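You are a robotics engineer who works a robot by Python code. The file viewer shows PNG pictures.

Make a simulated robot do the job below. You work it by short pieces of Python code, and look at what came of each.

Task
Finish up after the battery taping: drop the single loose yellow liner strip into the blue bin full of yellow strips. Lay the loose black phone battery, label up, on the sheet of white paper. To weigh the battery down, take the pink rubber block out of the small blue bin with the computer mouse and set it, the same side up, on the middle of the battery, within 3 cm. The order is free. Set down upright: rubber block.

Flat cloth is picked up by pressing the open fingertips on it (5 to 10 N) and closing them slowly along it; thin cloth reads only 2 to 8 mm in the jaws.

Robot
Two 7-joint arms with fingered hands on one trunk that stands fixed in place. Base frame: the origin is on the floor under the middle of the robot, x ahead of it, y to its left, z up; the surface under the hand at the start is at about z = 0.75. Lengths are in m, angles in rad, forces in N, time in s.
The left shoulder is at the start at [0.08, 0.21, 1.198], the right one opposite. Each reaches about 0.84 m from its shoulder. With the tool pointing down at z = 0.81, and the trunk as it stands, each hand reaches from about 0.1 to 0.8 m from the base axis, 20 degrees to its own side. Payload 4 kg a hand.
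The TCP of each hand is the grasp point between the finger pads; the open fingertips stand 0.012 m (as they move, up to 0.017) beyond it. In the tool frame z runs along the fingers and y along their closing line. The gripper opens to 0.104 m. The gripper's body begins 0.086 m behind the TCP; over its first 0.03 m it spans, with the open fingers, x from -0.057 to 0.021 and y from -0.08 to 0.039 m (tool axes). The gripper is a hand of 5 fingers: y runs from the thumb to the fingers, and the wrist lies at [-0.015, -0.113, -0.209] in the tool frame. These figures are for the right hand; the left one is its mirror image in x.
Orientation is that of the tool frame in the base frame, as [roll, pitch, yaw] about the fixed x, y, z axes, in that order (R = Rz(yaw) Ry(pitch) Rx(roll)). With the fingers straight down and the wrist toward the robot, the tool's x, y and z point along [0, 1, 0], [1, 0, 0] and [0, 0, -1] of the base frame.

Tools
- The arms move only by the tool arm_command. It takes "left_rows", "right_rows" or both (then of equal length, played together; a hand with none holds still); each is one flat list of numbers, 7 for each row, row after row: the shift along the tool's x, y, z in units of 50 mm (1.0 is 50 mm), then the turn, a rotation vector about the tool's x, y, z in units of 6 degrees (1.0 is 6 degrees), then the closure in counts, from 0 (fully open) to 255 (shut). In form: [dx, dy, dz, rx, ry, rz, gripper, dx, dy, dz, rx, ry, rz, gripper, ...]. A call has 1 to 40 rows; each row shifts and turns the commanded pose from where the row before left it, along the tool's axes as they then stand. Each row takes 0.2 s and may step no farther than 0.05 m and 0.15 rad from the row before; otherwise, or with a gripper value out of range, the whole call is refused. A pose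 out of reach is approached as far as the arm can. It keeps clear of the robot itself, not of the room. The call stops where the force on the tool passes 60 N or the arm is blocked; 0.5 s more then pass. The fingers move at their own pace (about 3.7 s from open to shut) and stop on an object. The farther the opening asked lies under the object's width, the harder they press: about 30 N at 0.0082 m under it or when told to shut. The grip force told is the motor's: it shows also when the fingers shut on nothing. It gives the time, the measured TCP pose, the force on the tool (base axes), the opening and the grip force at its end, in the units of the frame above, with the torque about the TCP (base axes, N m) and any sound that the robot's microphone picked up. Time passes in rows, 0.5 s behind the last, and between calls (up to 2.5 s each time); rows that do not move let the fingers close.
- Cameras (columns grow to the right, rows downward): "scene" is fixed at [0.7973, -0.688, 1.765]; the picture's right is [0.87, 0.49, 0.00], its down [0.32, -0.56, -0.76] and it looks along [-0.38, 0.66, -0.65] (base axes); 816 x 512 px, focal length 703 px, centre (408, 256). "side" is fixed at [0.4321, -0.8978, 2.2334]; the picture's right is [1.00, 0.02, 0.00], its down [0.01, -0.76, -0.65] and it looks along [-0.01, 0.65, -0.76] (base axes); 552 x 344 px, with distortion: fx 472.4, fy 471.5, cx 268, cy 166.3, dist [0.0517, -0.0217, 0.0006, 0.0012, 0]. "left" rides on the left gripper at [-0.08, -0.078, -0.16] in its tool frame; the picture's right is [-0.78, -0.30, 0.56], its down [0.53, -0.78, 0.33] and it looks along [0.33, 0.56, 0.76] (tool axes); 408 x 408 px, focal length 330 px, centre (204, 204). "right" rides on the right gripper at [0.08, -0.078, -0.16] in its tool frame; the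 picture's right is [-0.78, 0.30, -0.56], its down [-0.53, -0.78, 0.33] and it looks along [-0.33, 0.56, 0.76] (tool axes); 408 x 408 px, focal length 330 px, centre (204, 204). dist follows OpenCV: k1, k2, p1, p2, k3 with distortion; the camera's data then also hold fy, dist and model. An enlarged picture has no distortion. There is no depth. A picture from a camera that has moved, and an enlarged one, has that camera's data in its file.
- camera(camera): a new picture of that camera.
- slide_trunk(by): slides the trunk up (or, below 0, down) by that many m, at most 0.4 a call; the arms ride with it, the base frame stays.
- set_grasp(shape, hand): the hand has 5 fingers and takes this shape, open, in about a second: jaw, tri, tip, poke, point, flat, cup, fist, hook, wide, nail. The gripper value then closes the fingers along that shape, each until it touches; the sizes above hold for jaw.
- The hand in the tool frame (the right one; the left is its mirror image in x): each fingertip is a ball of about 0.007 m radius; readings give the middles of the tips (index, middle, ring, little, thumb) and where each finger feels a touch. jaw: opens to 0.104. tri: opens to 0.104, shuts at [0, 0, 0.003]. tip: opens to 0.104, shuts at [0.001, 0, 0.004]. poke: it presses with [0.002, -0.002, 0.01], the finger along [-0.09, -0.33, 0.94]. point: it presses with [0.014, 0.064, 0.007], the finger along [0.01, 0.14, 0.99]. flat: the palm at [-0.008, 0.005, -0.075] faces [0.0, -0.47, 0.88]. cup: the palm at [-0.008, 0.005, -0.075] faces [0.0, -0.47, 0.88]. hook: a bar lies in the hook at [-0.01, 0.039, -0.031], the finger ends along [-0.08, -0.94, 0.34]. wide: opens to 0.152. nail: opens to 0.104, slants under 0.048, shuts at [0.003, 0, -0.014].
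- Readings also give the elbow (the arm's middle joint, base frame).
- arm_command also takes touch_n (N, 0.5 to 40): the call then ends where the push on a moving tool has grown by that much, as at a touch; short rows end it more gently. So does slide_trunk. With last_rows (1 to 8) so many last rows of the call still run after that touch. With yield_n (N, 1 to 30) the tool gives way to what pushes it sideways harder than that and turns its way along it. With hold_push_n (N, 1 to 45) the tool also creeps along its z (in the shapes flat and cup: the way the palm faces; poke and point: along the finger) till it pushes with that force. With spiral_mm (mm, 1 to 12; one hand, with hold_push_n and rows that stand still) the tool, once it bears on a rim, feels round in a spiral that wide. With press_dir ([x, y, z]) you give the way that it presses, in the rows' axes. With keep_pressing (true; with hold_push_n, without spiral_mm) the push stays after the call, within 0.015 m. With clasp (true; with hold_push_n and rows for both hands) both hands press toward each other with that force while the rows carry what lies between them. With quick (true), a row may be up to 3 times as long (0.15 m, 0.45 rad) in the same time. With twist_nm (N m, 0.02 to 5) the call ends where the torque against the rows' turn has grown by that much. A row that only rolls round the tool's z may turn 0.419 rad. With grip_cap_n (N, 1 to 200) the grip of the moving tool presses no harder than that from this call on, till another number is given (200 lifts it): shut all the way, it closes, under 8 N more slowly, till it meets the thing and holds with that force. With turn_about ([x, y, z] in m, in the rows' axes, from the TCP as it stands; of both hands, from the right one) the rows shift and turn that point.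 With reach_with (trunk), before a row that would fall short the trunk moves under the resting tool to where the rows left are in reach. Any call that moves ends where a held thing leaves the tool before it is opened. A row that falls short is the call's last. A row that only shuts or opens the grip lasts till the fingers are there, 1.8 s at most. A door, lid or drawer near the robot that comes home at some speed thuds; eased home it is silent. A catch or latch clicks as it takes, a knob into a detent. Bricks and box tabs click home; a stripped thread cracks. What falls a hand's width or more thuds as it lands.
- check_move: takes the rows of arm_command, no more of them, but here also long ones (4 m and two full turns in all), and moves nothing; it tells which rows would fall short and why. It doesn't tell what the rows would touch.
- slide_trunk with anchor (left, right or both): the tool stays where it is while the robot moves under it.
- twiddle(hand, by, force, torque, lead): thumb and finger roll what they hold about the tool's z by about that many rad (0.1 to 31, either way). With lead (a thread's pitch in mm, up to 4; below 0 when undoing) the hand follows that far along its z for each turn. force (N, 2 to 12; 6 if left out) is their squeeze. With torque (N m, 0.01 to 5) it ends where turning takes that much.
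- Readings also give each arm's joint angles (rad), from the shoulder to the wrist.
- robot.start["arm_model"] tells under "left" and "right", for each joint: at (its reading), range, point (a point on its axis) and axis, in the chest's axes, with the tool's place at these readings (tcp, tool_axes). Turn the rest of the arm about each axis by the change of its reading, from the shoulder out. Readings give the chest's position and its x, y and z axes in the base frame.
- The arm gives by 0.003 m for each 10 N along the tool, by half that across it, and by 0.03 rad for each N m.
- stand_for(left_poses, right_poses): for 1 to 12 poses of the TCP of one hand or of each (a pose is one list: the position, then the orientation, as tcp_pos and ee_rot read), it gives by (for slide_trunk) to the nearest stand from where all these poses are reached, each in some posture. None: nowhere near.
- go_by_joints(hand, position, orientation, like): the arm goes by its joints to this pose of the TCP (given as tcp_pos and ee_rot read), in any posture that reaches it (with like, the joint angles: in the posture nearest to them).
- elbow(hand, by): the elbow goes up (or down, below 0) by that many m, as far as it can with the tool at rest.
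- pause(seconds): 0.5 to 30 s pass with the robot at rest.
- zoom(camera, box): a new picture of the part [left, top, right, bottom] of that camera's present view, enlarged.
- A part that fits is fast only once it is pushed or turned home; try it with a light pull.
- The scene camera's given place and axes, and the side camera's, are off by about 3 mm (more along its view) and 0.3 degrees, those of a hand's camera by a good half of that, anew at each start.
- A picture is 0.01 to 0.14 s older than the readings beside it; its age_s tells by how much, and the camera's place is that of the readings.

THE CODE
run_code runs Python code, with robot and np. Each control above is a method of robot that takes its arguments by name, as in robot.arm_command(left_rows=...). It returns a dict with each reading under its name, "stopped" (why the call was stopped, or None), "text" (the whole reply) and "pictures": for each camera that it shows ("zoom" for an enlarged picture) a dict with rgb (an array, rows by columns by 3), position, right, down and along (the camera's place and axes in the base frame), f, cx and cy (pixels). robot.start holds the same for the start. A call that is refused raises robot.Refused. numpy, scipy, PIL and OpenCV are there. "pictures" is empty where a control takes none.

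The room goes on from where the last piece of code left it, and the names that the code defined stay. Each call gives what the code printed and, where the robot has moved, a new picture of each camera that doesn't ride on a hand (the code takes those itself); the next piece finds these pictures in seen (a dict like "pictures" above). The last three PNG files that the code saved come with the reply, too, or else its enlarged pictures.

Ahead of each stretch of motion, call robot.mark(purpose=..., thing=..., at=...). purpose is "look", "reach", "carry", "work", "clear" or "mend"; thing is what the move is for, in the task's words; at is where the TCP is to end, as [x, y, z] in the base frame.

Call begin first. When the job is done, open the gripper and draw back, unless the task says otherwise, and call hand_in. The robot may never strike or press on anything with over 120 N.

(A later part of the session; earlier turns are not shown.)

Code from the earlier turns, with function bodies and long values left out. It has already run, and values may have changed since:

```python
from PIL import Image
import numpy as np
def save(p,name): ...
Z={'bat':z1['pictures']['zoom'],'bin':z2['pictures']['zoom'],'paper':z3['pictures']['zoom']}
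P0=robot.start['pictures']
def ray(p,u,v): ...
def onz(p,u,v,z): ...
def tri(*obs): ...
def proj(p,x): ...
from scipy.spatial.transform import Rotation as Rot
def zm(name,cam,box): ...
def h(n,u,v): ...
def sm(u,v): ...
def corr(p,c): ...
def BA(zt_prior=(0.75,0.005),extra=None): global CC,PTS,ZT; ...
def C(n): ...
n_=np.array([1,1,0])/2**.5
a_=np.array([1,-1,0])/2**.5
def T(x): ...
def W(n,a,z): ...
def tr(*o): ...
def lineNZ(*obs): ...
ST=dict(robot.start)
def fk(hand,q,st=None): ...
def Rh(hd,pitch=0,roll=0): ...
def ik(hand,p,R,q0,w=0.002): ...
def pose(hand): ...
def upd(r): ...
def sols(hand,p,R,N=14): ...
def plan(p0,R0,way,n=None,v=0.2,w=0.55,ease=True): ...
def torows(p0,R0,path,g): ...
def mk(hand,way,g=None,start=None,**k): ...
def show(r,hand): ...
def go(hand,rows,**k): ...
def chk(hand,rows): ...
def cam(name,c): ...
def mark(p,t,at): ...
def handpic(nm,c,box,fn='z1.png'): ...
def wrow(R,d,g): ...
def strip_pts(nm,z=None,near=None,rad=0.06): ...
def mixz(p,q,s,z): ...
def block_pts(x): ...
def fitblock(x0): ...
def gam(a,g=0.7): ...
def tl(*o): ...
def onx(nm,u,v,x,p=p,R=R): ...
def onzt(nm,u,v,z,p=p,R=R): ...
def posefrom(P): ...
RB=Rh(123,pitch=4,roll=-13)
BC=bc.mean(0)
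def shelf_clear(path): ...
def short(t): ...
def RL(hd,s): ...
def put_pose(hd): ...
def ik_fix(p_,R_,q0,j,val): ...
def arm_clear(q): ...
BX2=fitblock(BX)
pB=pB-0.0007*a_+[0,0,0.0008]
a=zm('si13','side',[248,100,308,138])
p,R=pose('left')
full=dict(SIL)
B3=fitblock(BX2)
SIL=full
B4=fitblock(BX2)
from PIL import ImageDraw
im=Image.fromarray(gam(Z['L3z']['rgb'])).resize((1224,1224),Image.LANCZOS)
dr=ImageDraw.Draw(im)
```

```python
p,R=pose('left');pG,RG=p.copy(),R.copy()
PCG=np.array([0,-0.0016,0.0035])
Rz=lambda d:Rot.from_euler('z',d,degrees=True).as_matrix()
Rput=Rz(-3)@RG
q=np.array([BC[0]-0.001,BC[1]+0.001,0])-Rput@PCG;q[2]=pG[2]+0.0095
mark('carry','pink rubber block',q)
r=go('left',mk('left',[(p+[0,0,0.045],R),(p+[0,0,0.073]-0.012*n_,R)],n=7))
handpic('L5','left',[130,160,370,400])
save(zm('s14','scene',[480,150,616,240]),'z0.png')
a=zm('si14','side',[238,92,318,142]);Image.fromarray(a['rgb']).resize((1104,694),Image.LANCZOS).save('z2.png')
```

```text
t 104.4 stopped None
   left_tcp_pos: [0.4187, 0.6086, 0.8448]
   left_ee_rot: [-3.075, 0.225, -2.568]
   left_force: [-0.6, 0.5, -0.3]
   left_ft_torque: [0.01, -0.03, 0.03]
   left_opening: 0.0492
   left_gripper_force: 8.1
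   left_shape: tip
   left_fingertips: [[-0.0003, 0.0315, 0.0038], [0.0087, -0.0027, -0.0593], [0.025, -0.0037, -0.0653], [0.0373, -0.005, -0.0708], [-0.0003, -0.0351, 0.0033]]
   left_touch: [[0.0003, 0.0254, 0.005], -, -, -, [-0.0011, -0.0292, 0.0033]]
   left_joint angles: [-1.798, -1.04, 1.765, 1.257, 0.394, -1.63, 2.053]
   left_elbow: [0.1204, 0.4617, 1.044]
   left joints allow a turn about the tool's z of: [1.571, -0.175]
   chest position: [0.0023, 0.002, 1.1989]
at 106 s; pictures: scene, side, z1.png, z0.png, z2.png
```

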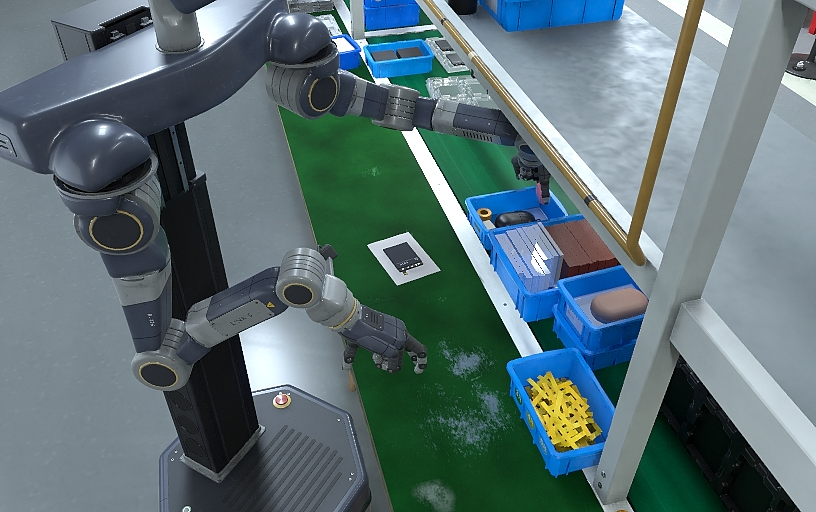

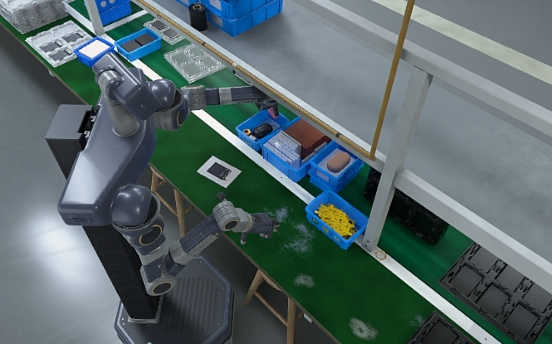

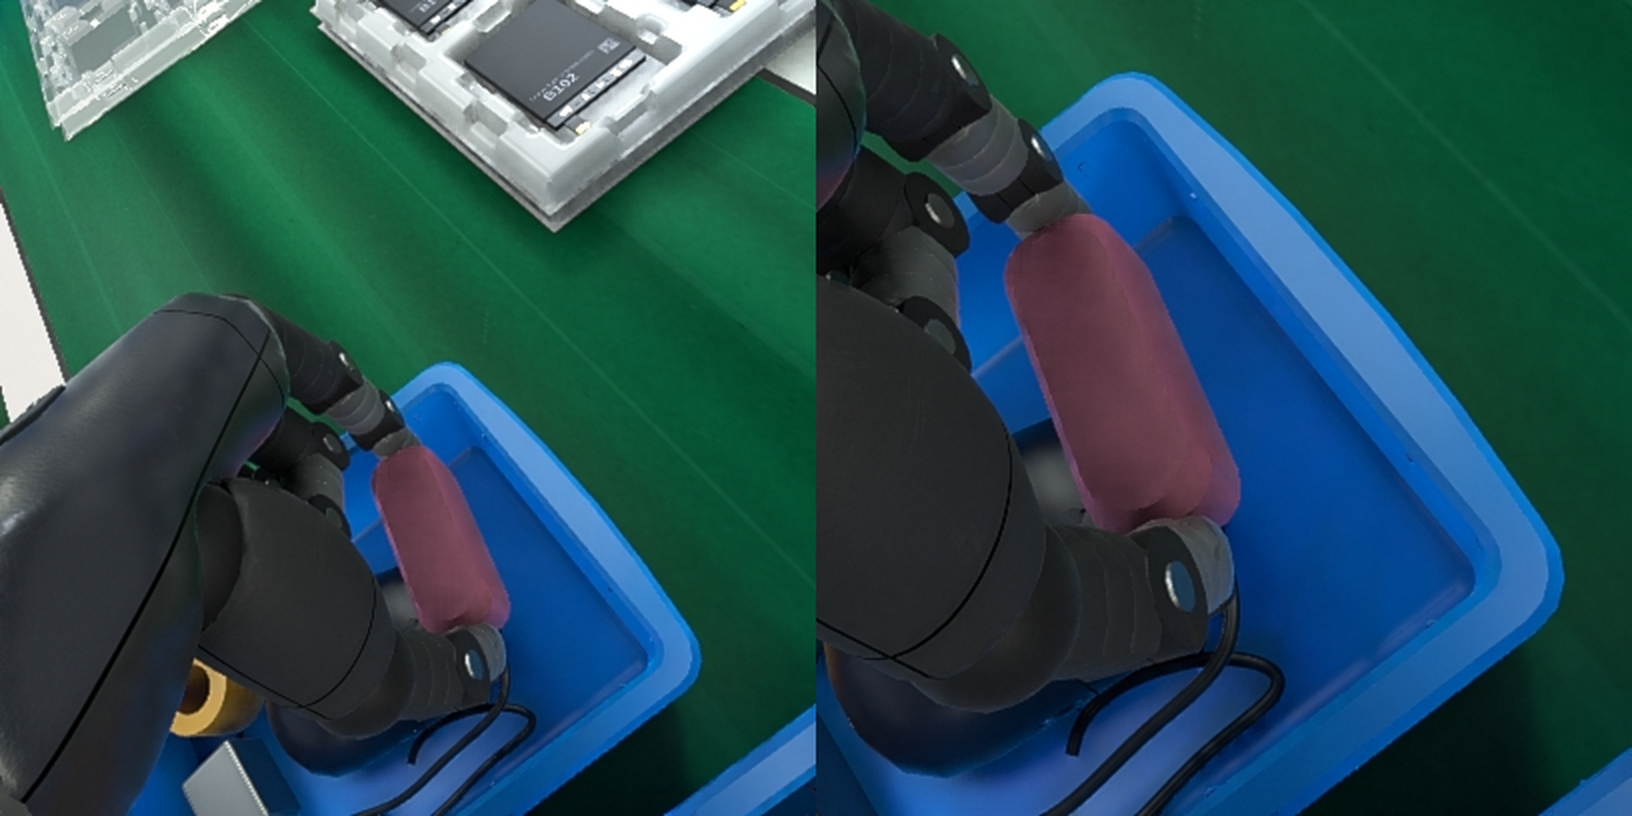

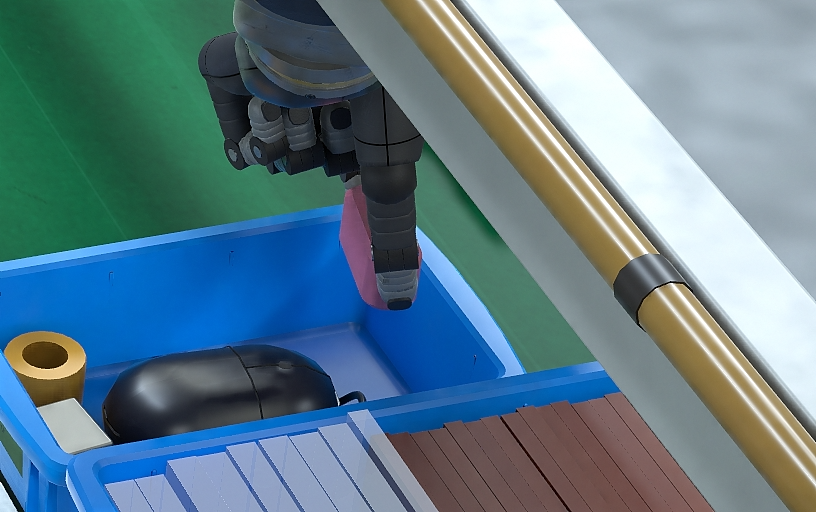

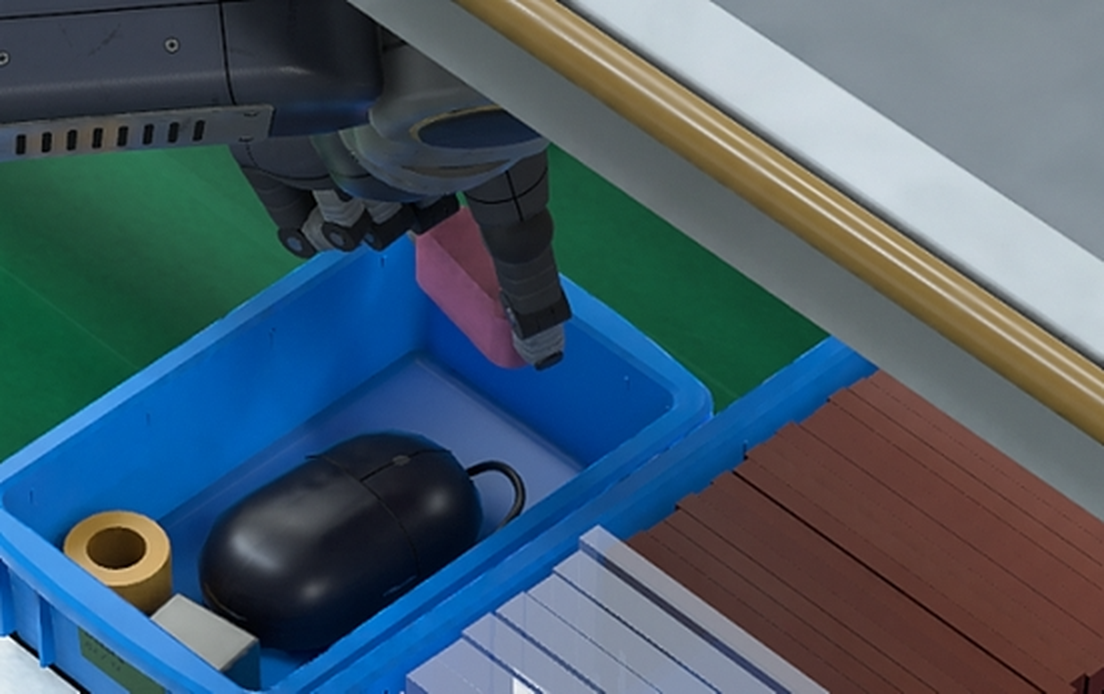

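```python
p,R=pose('left')
way=[(W(0.66,-0.134,0.85),R),(W(0.53,-0.128,0.848),Rz(-2)@RG),(W(0.42,-0.105,0.818),Rput),(q+[0,0,0.008],Rput)]
path=plan(p,R,way,n=15);print(shelf_clear(path))
t=robot.check_move(left_rows=torows(p,R,path+[(q-[0,0,0.005],Rput),(q+[0,0,0.03],Rput),(q+[0,0,0.06],Rput)],255))['text'];print(t)
if t.startswith('every'):
    r=go('left',torows(p,R,path,255))
    handpic('L6','left',[130,160,370,400])
    save(zm('s15','scene',[350,215,460,285]),'z0.png')
    a=zm('si15','side',[190,147,250,187]);Image.fromarray(a['rgb']).resize((1104,694),Image.LANCZOS).save('z2.png')
```

```text
0.020741913445775417
every row is in reach
left fingertips at the last pose, as now bent (base frame): [[0.189, 0.374, 0.834], [0.182, 0.338, 0.896], [0.168, 0.329, 0.898], [0.157, 0.322, 0.901], [0.221, 0.318, 0.84]]
t 112.6 stopped None
   left_tcp_pos: [0.203, 0.3474, 0.7883]
   left_ee_rot: [-3.067, 0.225, -2.615]
   left_force: [-0.1, 0.3, 0.1]
   left_ft_torque: [-0.01, -0.01, -0.02]
   left_opening: 0.0493
   left_gripper_force: 7.9
   left_shape: tip
   left_fingertips: [[0.0009, 0.0307, 0.0038], [0.0087, -0.0027, -0.0593], [0.025, -0.0037, -0.0653], [0.0373, -0.005, -0.0708], [0.0008, -0.0347, 0.0027]]
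   left_touch: [[0.0003, 0.0265, 0.0043], -, -, -, [-0.0003, -0.0292, 0.0025]]
   left_joint angles: [-0.918, -0.784, 0.527, 2.217, -0.119, -1.892, 2.602]
   left_elbow: [-0.0654, 0.384, 0.9968]
   left joints allow a turn about the tool's z of: [0.873, -0.349]
   chest position: [0.0017, 0.001, 1.1969]
at 115 s; pictures: scene, side, z1.png, z0.png, z2.png
```

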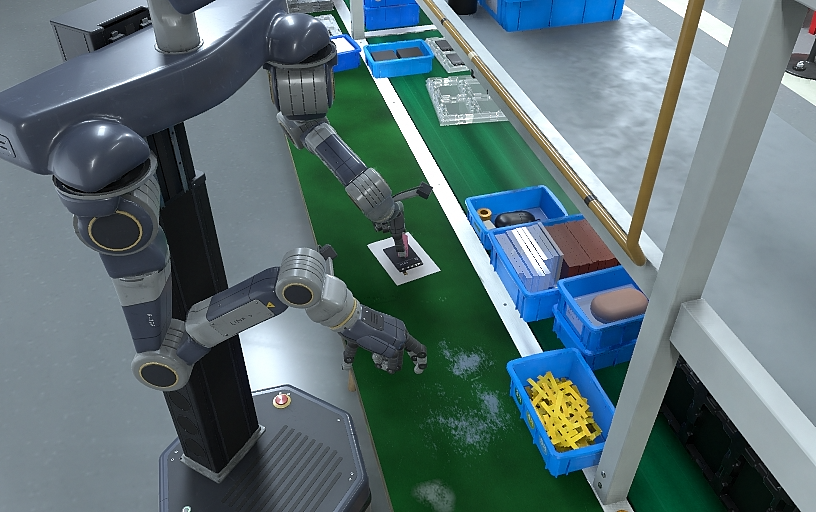

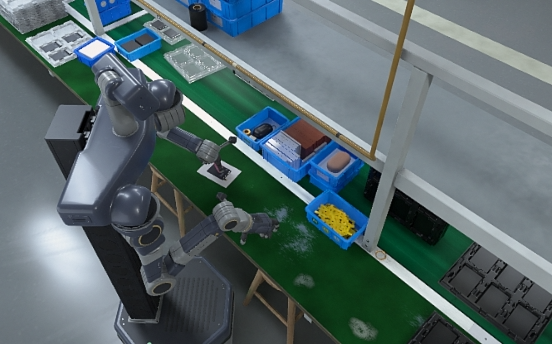

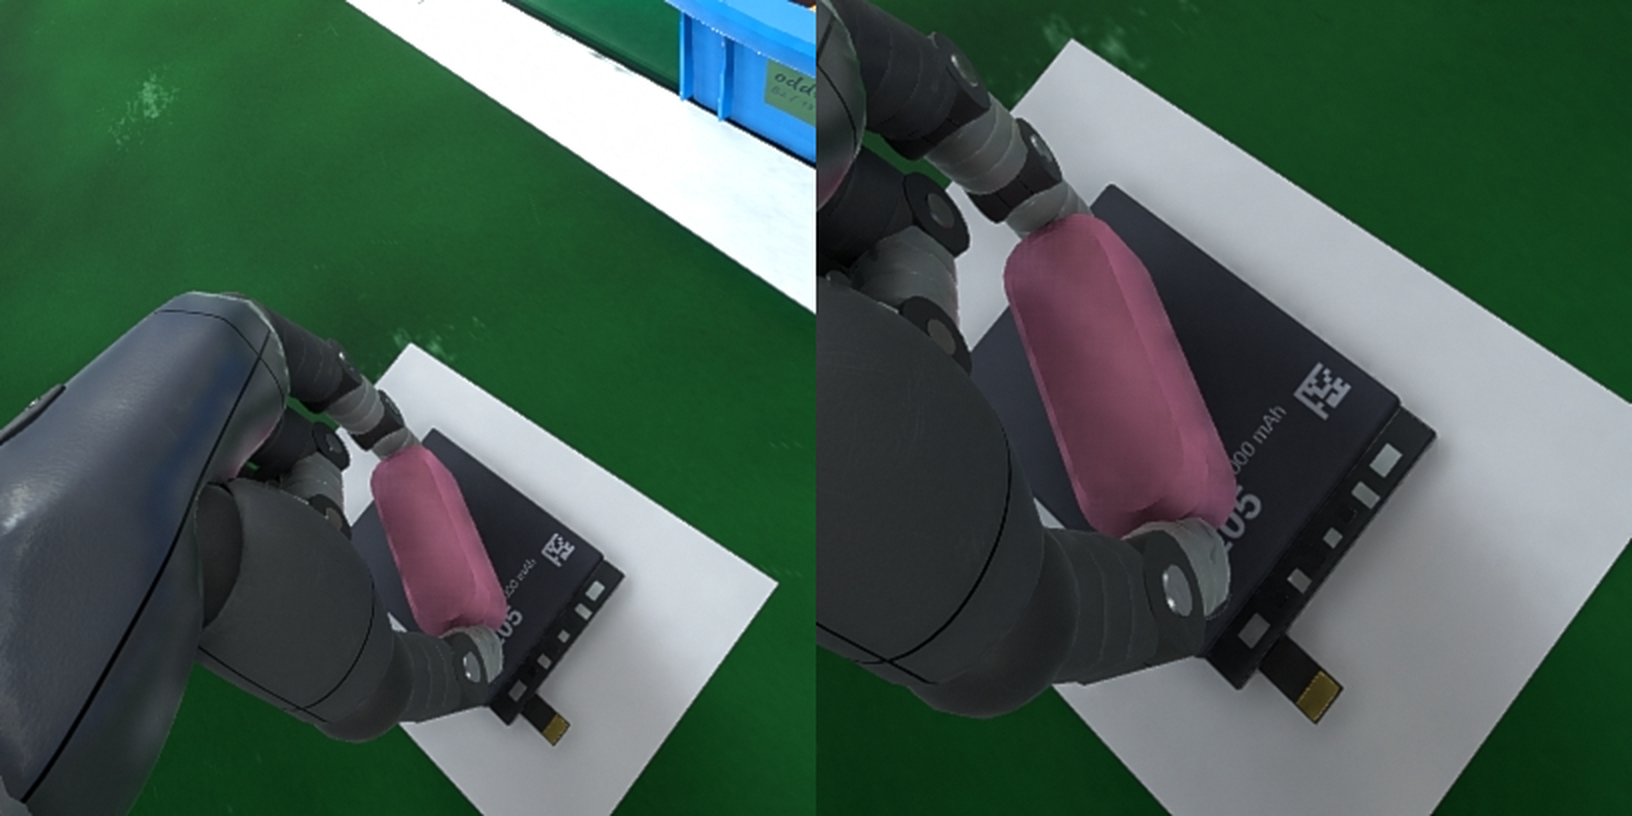

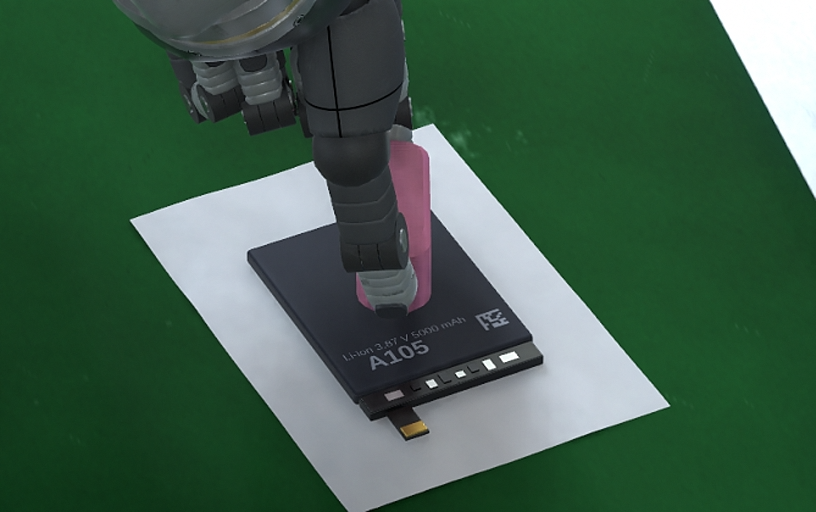

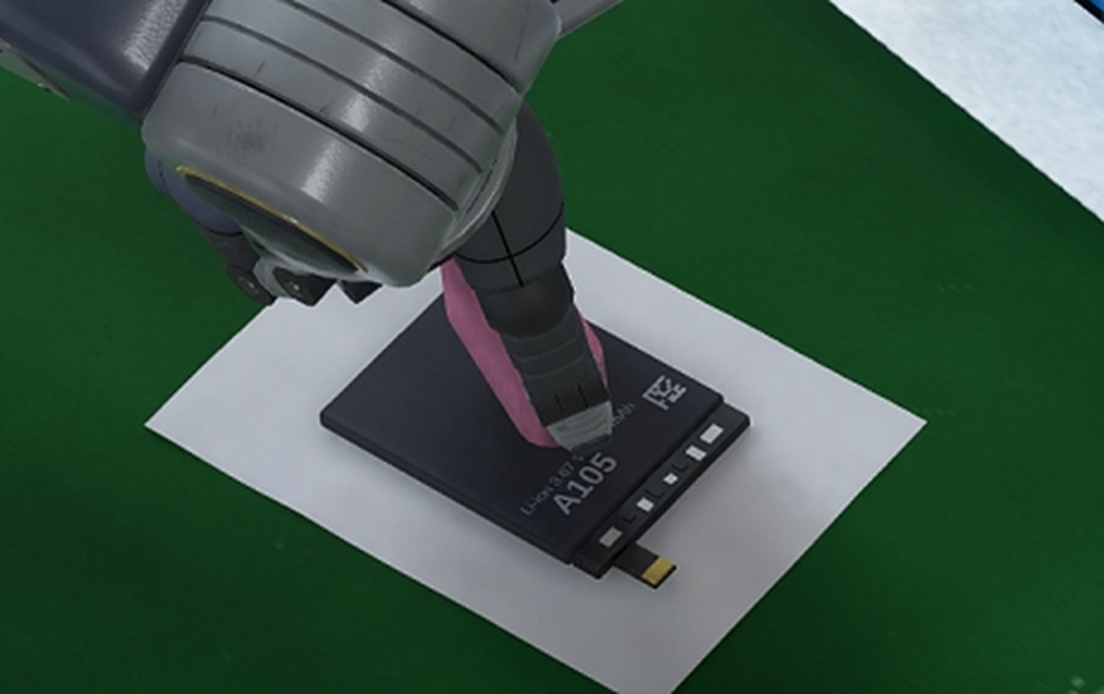

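```python
p,R=pose('left')
r=go('left',wrow(R,[0,0,-0.003],255)+wrow(R,[0,0,-0.002],255)+wrow(R,[0,0,-0.0014],255)*8,touch_n=2)
handpic('L7','left',[130,160,370,400])
save(zm('s15','scene',[350,215,460,285]),'z0.png')
```

```text
t 119.1 stopped None
   left_tcp_pos: [0.2027, 0.3479, 0.7719]
   left_ee_rot: [-3.065, 0.23, -2.617]
   left_force: [0.2, 0.7, 2.2]
   left_ft_torque: [0.01, -0.02, 0.0]
   left_opening: 0.0496
   left_gripper_force: 8.8
   left_shape: tip
   left_fingertips: [[0.0009, 0.0307, 0.0038], [0.0087, -0.0027, -0.0593], [0.025, -0.0037, -0.0653], [0.0373, -0.005, -0.0708], [-0.0006, -0.0359, 0.0033]]
   left_touch: [[0.0001, 0.0257, 0.0037], -, -, -, [-0.0009, -0.0291, 0.0022]]
   left_joint angles: [-0.85, -0.754, 0.483, 2.164, -0.171, -1.836, 2.573]
   left_elbow: [-0.0697, 0.3668, 0.9921]
   left joints allow a turn about the tool's z of: [0.873, -0.524]
   chest position: [0.0017, 0.0009, 1.1968]
at 121 s; pictures: scene, side, z1.png, z0.png
```

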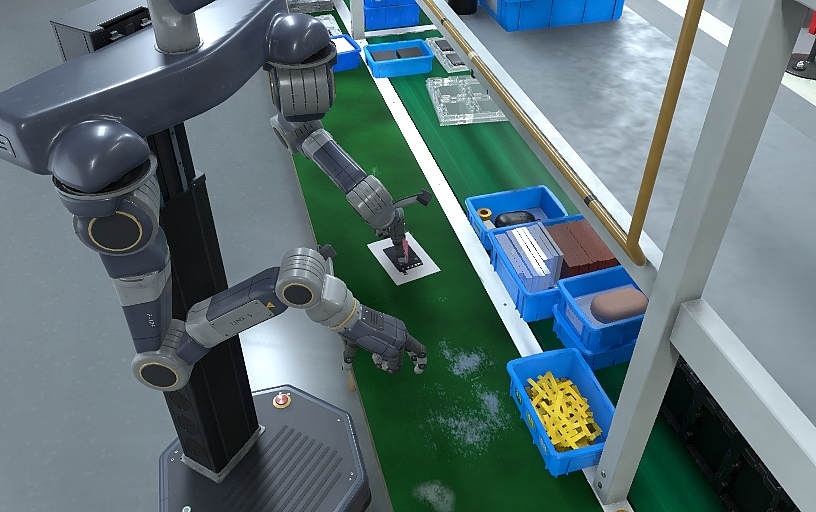

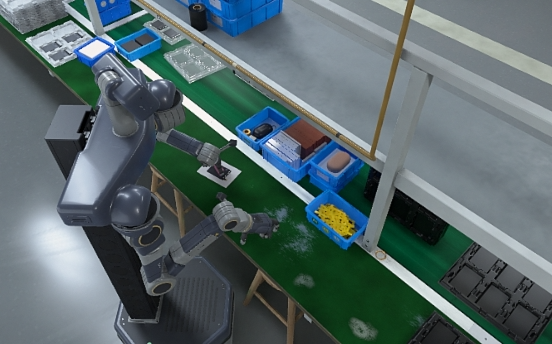

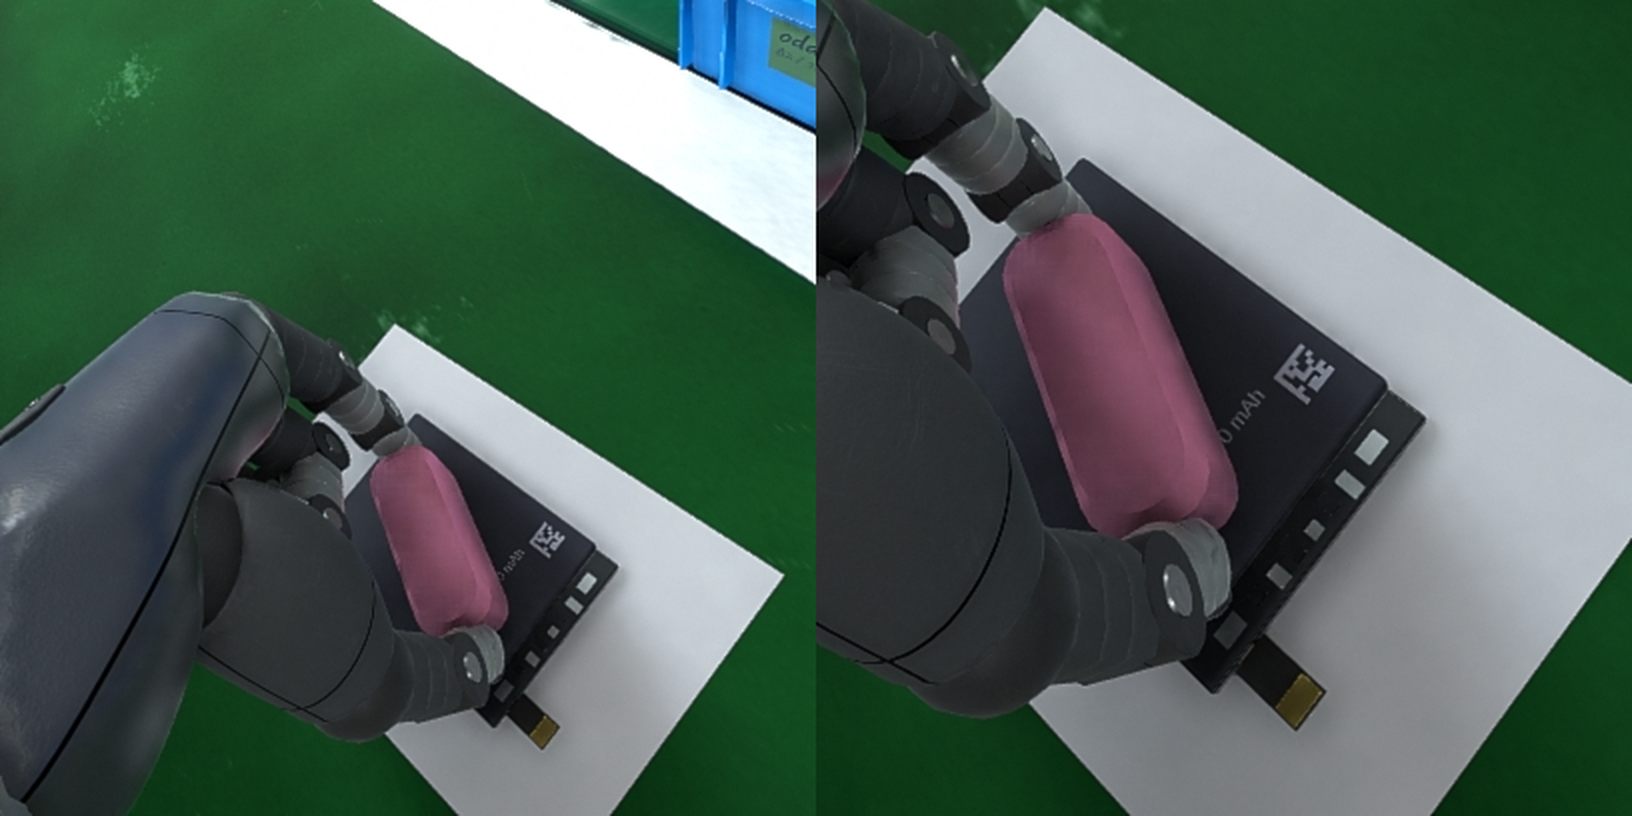

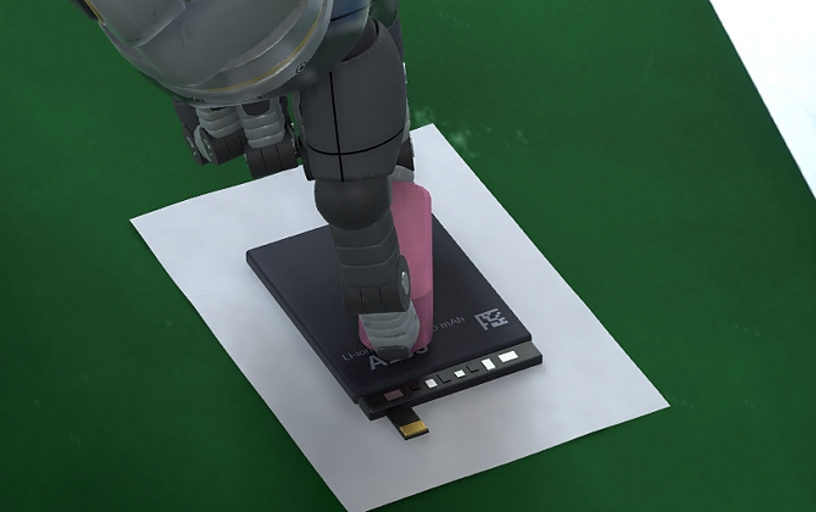

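```python
p,R=pose('left')
pe=W(0.44,-0.16,0.885)
path=plan(p,R,[(p+[0,0,0.04],R),(pe,Rh(105,pitch=0,roll=-5))],n=8)
rows=[0,0,0,0,0,0,60]+torows(p,R,path,[60,60]+[0]*6)
t=robot.check_move(left_rows=rows)['text'];print(t,shelf_clear(path))
if t.startswith('every'):
    mark('clear','pink rubber block',pe)
    r=go('left',rows)
    save(zm('s16','scene',[350,215,460,285]),'z0.png')
    a=zm('si16','side',[190,147,250,187]);Image.fromarray(a['rgb']).resize((1104,694),Image.LANCZOS).save('z2.png')
    a=cam('S2','scene')
    Image.fromarray((np.abs(a['rgb'].astype(int)-P0['scene']['rgb'].astype(int)).clip(0,80)*3).astype('uint8')).save('d.png')
```

```text
every row is in reach
left fingertips at the last pose, as now bent (base frame): [[0.191, 0.453, 0.882], [0.186, 0.417, 0.943], [0.17, 0.412, 0.948], [0.158, 0.408, 0.953], [0.209, 0.39, 0.882]] 0.08849971297908403
t 125.8 stopped None
   left_tcp_pos: [0.1985, 0.4255, 0.886]
   left_ee_rot: [3.137, 0.082, -2.887]
   left_force: [-0.9, -0.6, 0.3]
   left_ft_torque: [0.02, -0.06, 0.02]
   left_opening: 0.093
   left_gripper_force: 0.1
   left_shape: tip
   left_fingertips: [[-0.0002, 0.0582, 0.0024], [0.0086, -0.0037, -0.0467], [0.0249, -0.007, -0.0542], [0.0353, -0.0085, -0.0615], [-0.0001, -0.0591, 0.0019]]
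   left_joint angles: [-0.752, -0.709, 1.059, 2.391, -0.054, -1.974, 1.658]
   left_elbow: [-0.082, 0.3336, 0.9762]
   left joints allow a turn about the tool's z of: [4.014, 0.0]
   chest position: [0.0013, 0.0006, 1.1993]
at 127 s; pictures: scene, side, z0.png, z2.png, d.png
```

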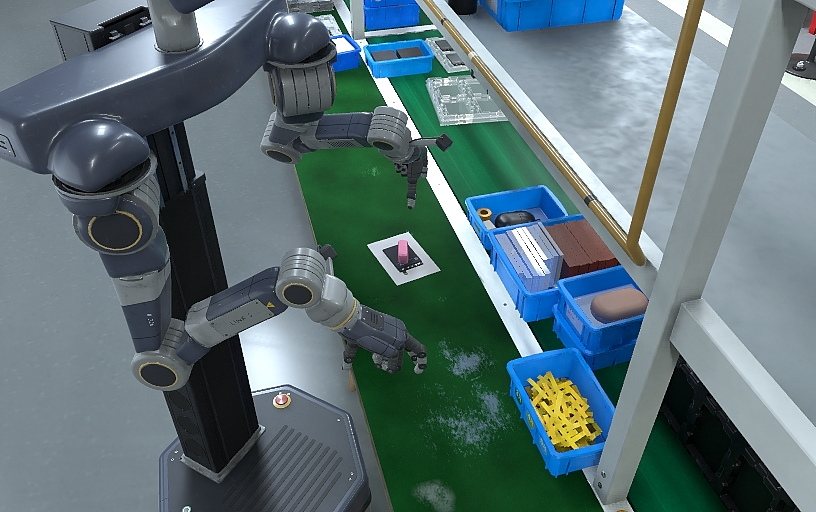

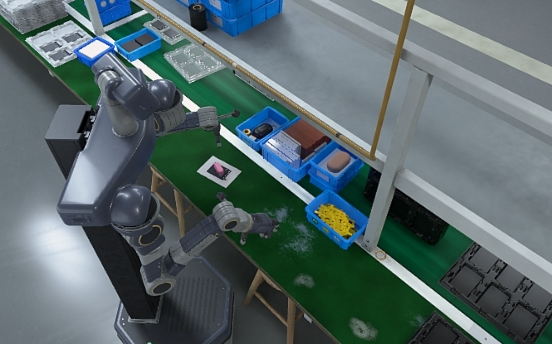

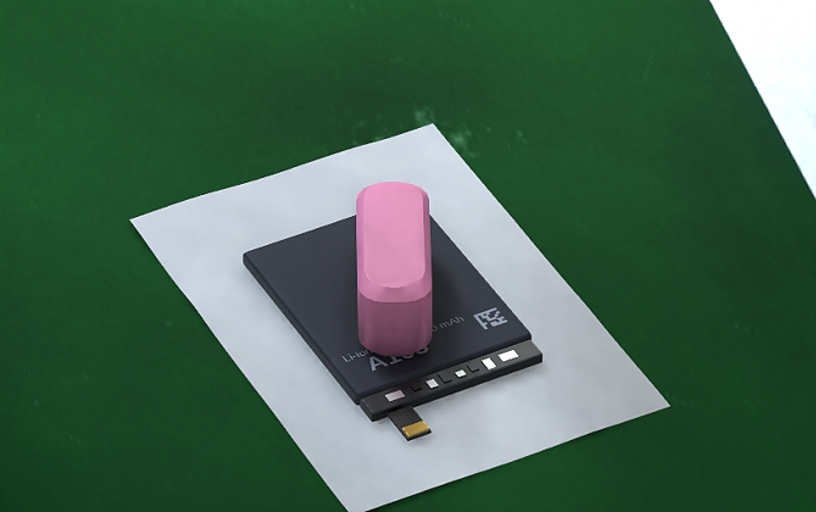

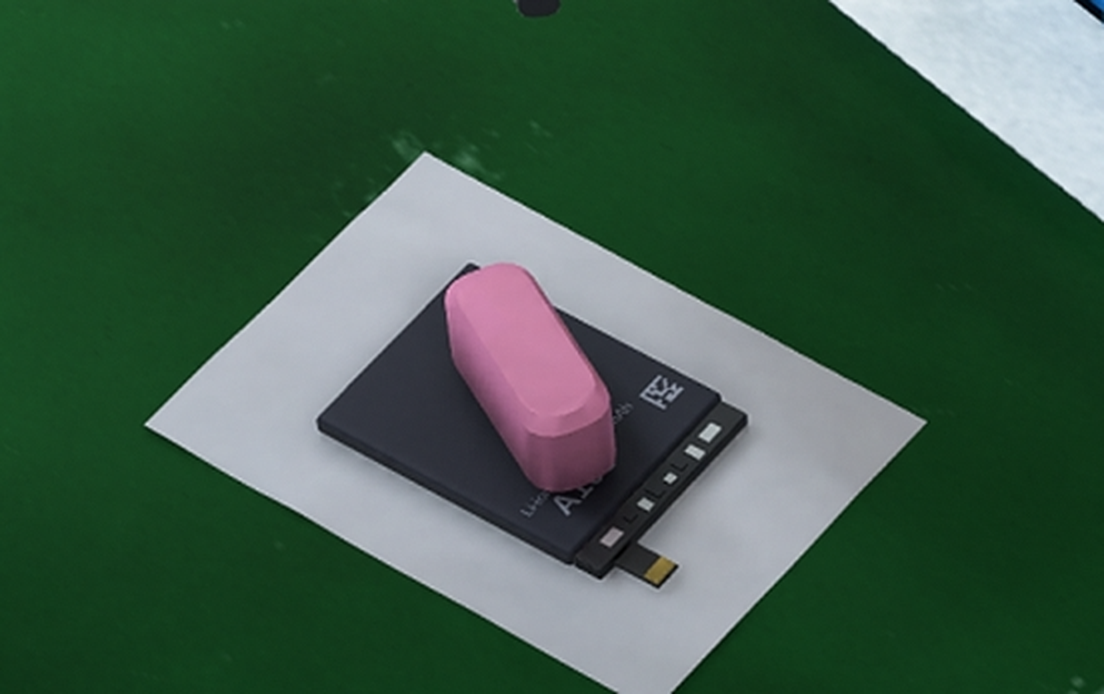

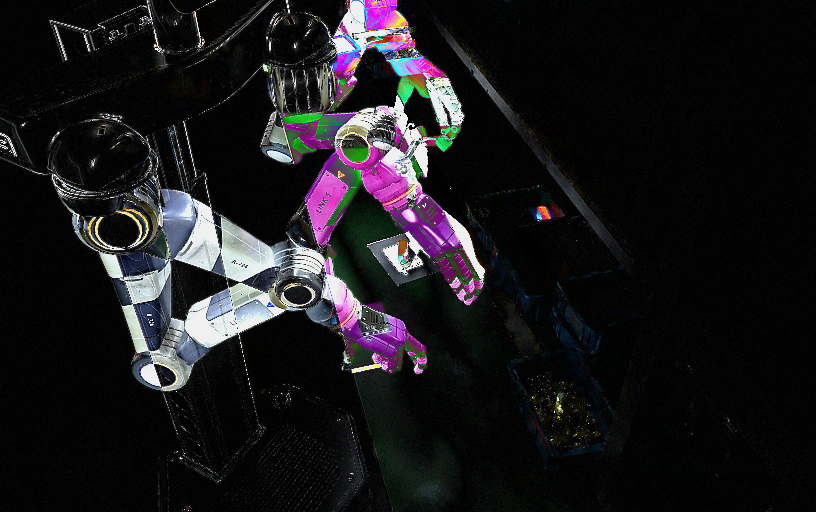

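```python
top=tr(('s16',395,235),h('si16',526,341))[0]
bm=(onz(C('s16'),244,252,0.7555)+onz(C('s16'),542,353,0.7555))/2
print(top,bm,np.linalg.norm((top-bm)[:2]))
save(zm('s17','scene',[350,215,460,285]),'z0.png');print(np.abs(Z['s17']['rgb'].astype(int)-Z['s16']['rgb']).mean())
save(zm('s18','scene',[490,345,650,480]),'z1.png')
```

```text
[0.2042 0.3465 0.7802] [0.204  0.3444 0.7555] 0.002133197613455513
0.8510526769301471
at 130 s; pictures: z0.png, z1.png
```

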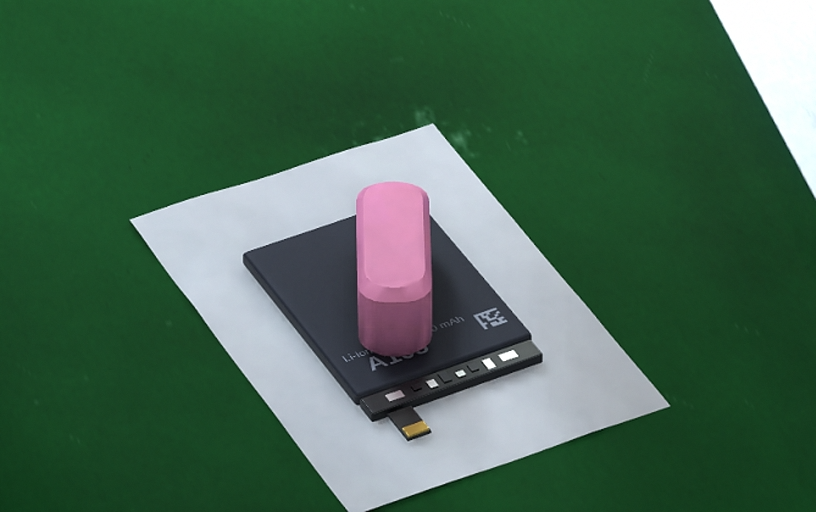

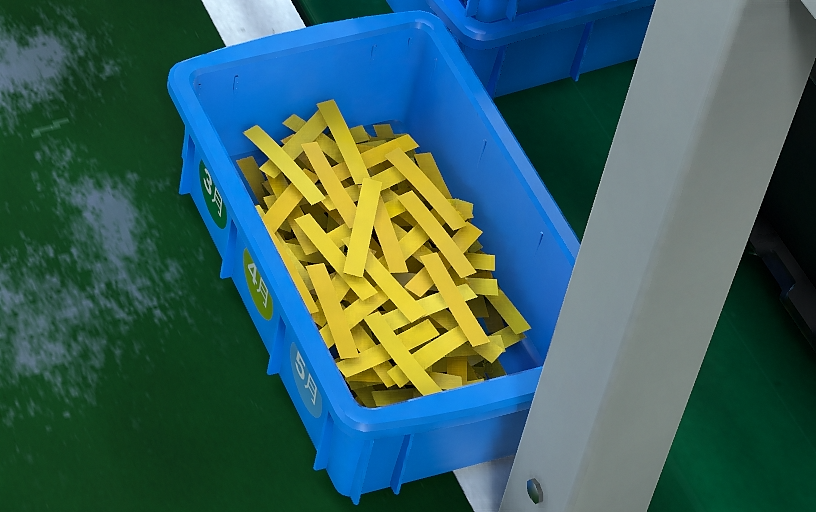

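Request:
hand_in()

```text
Handed in.
```

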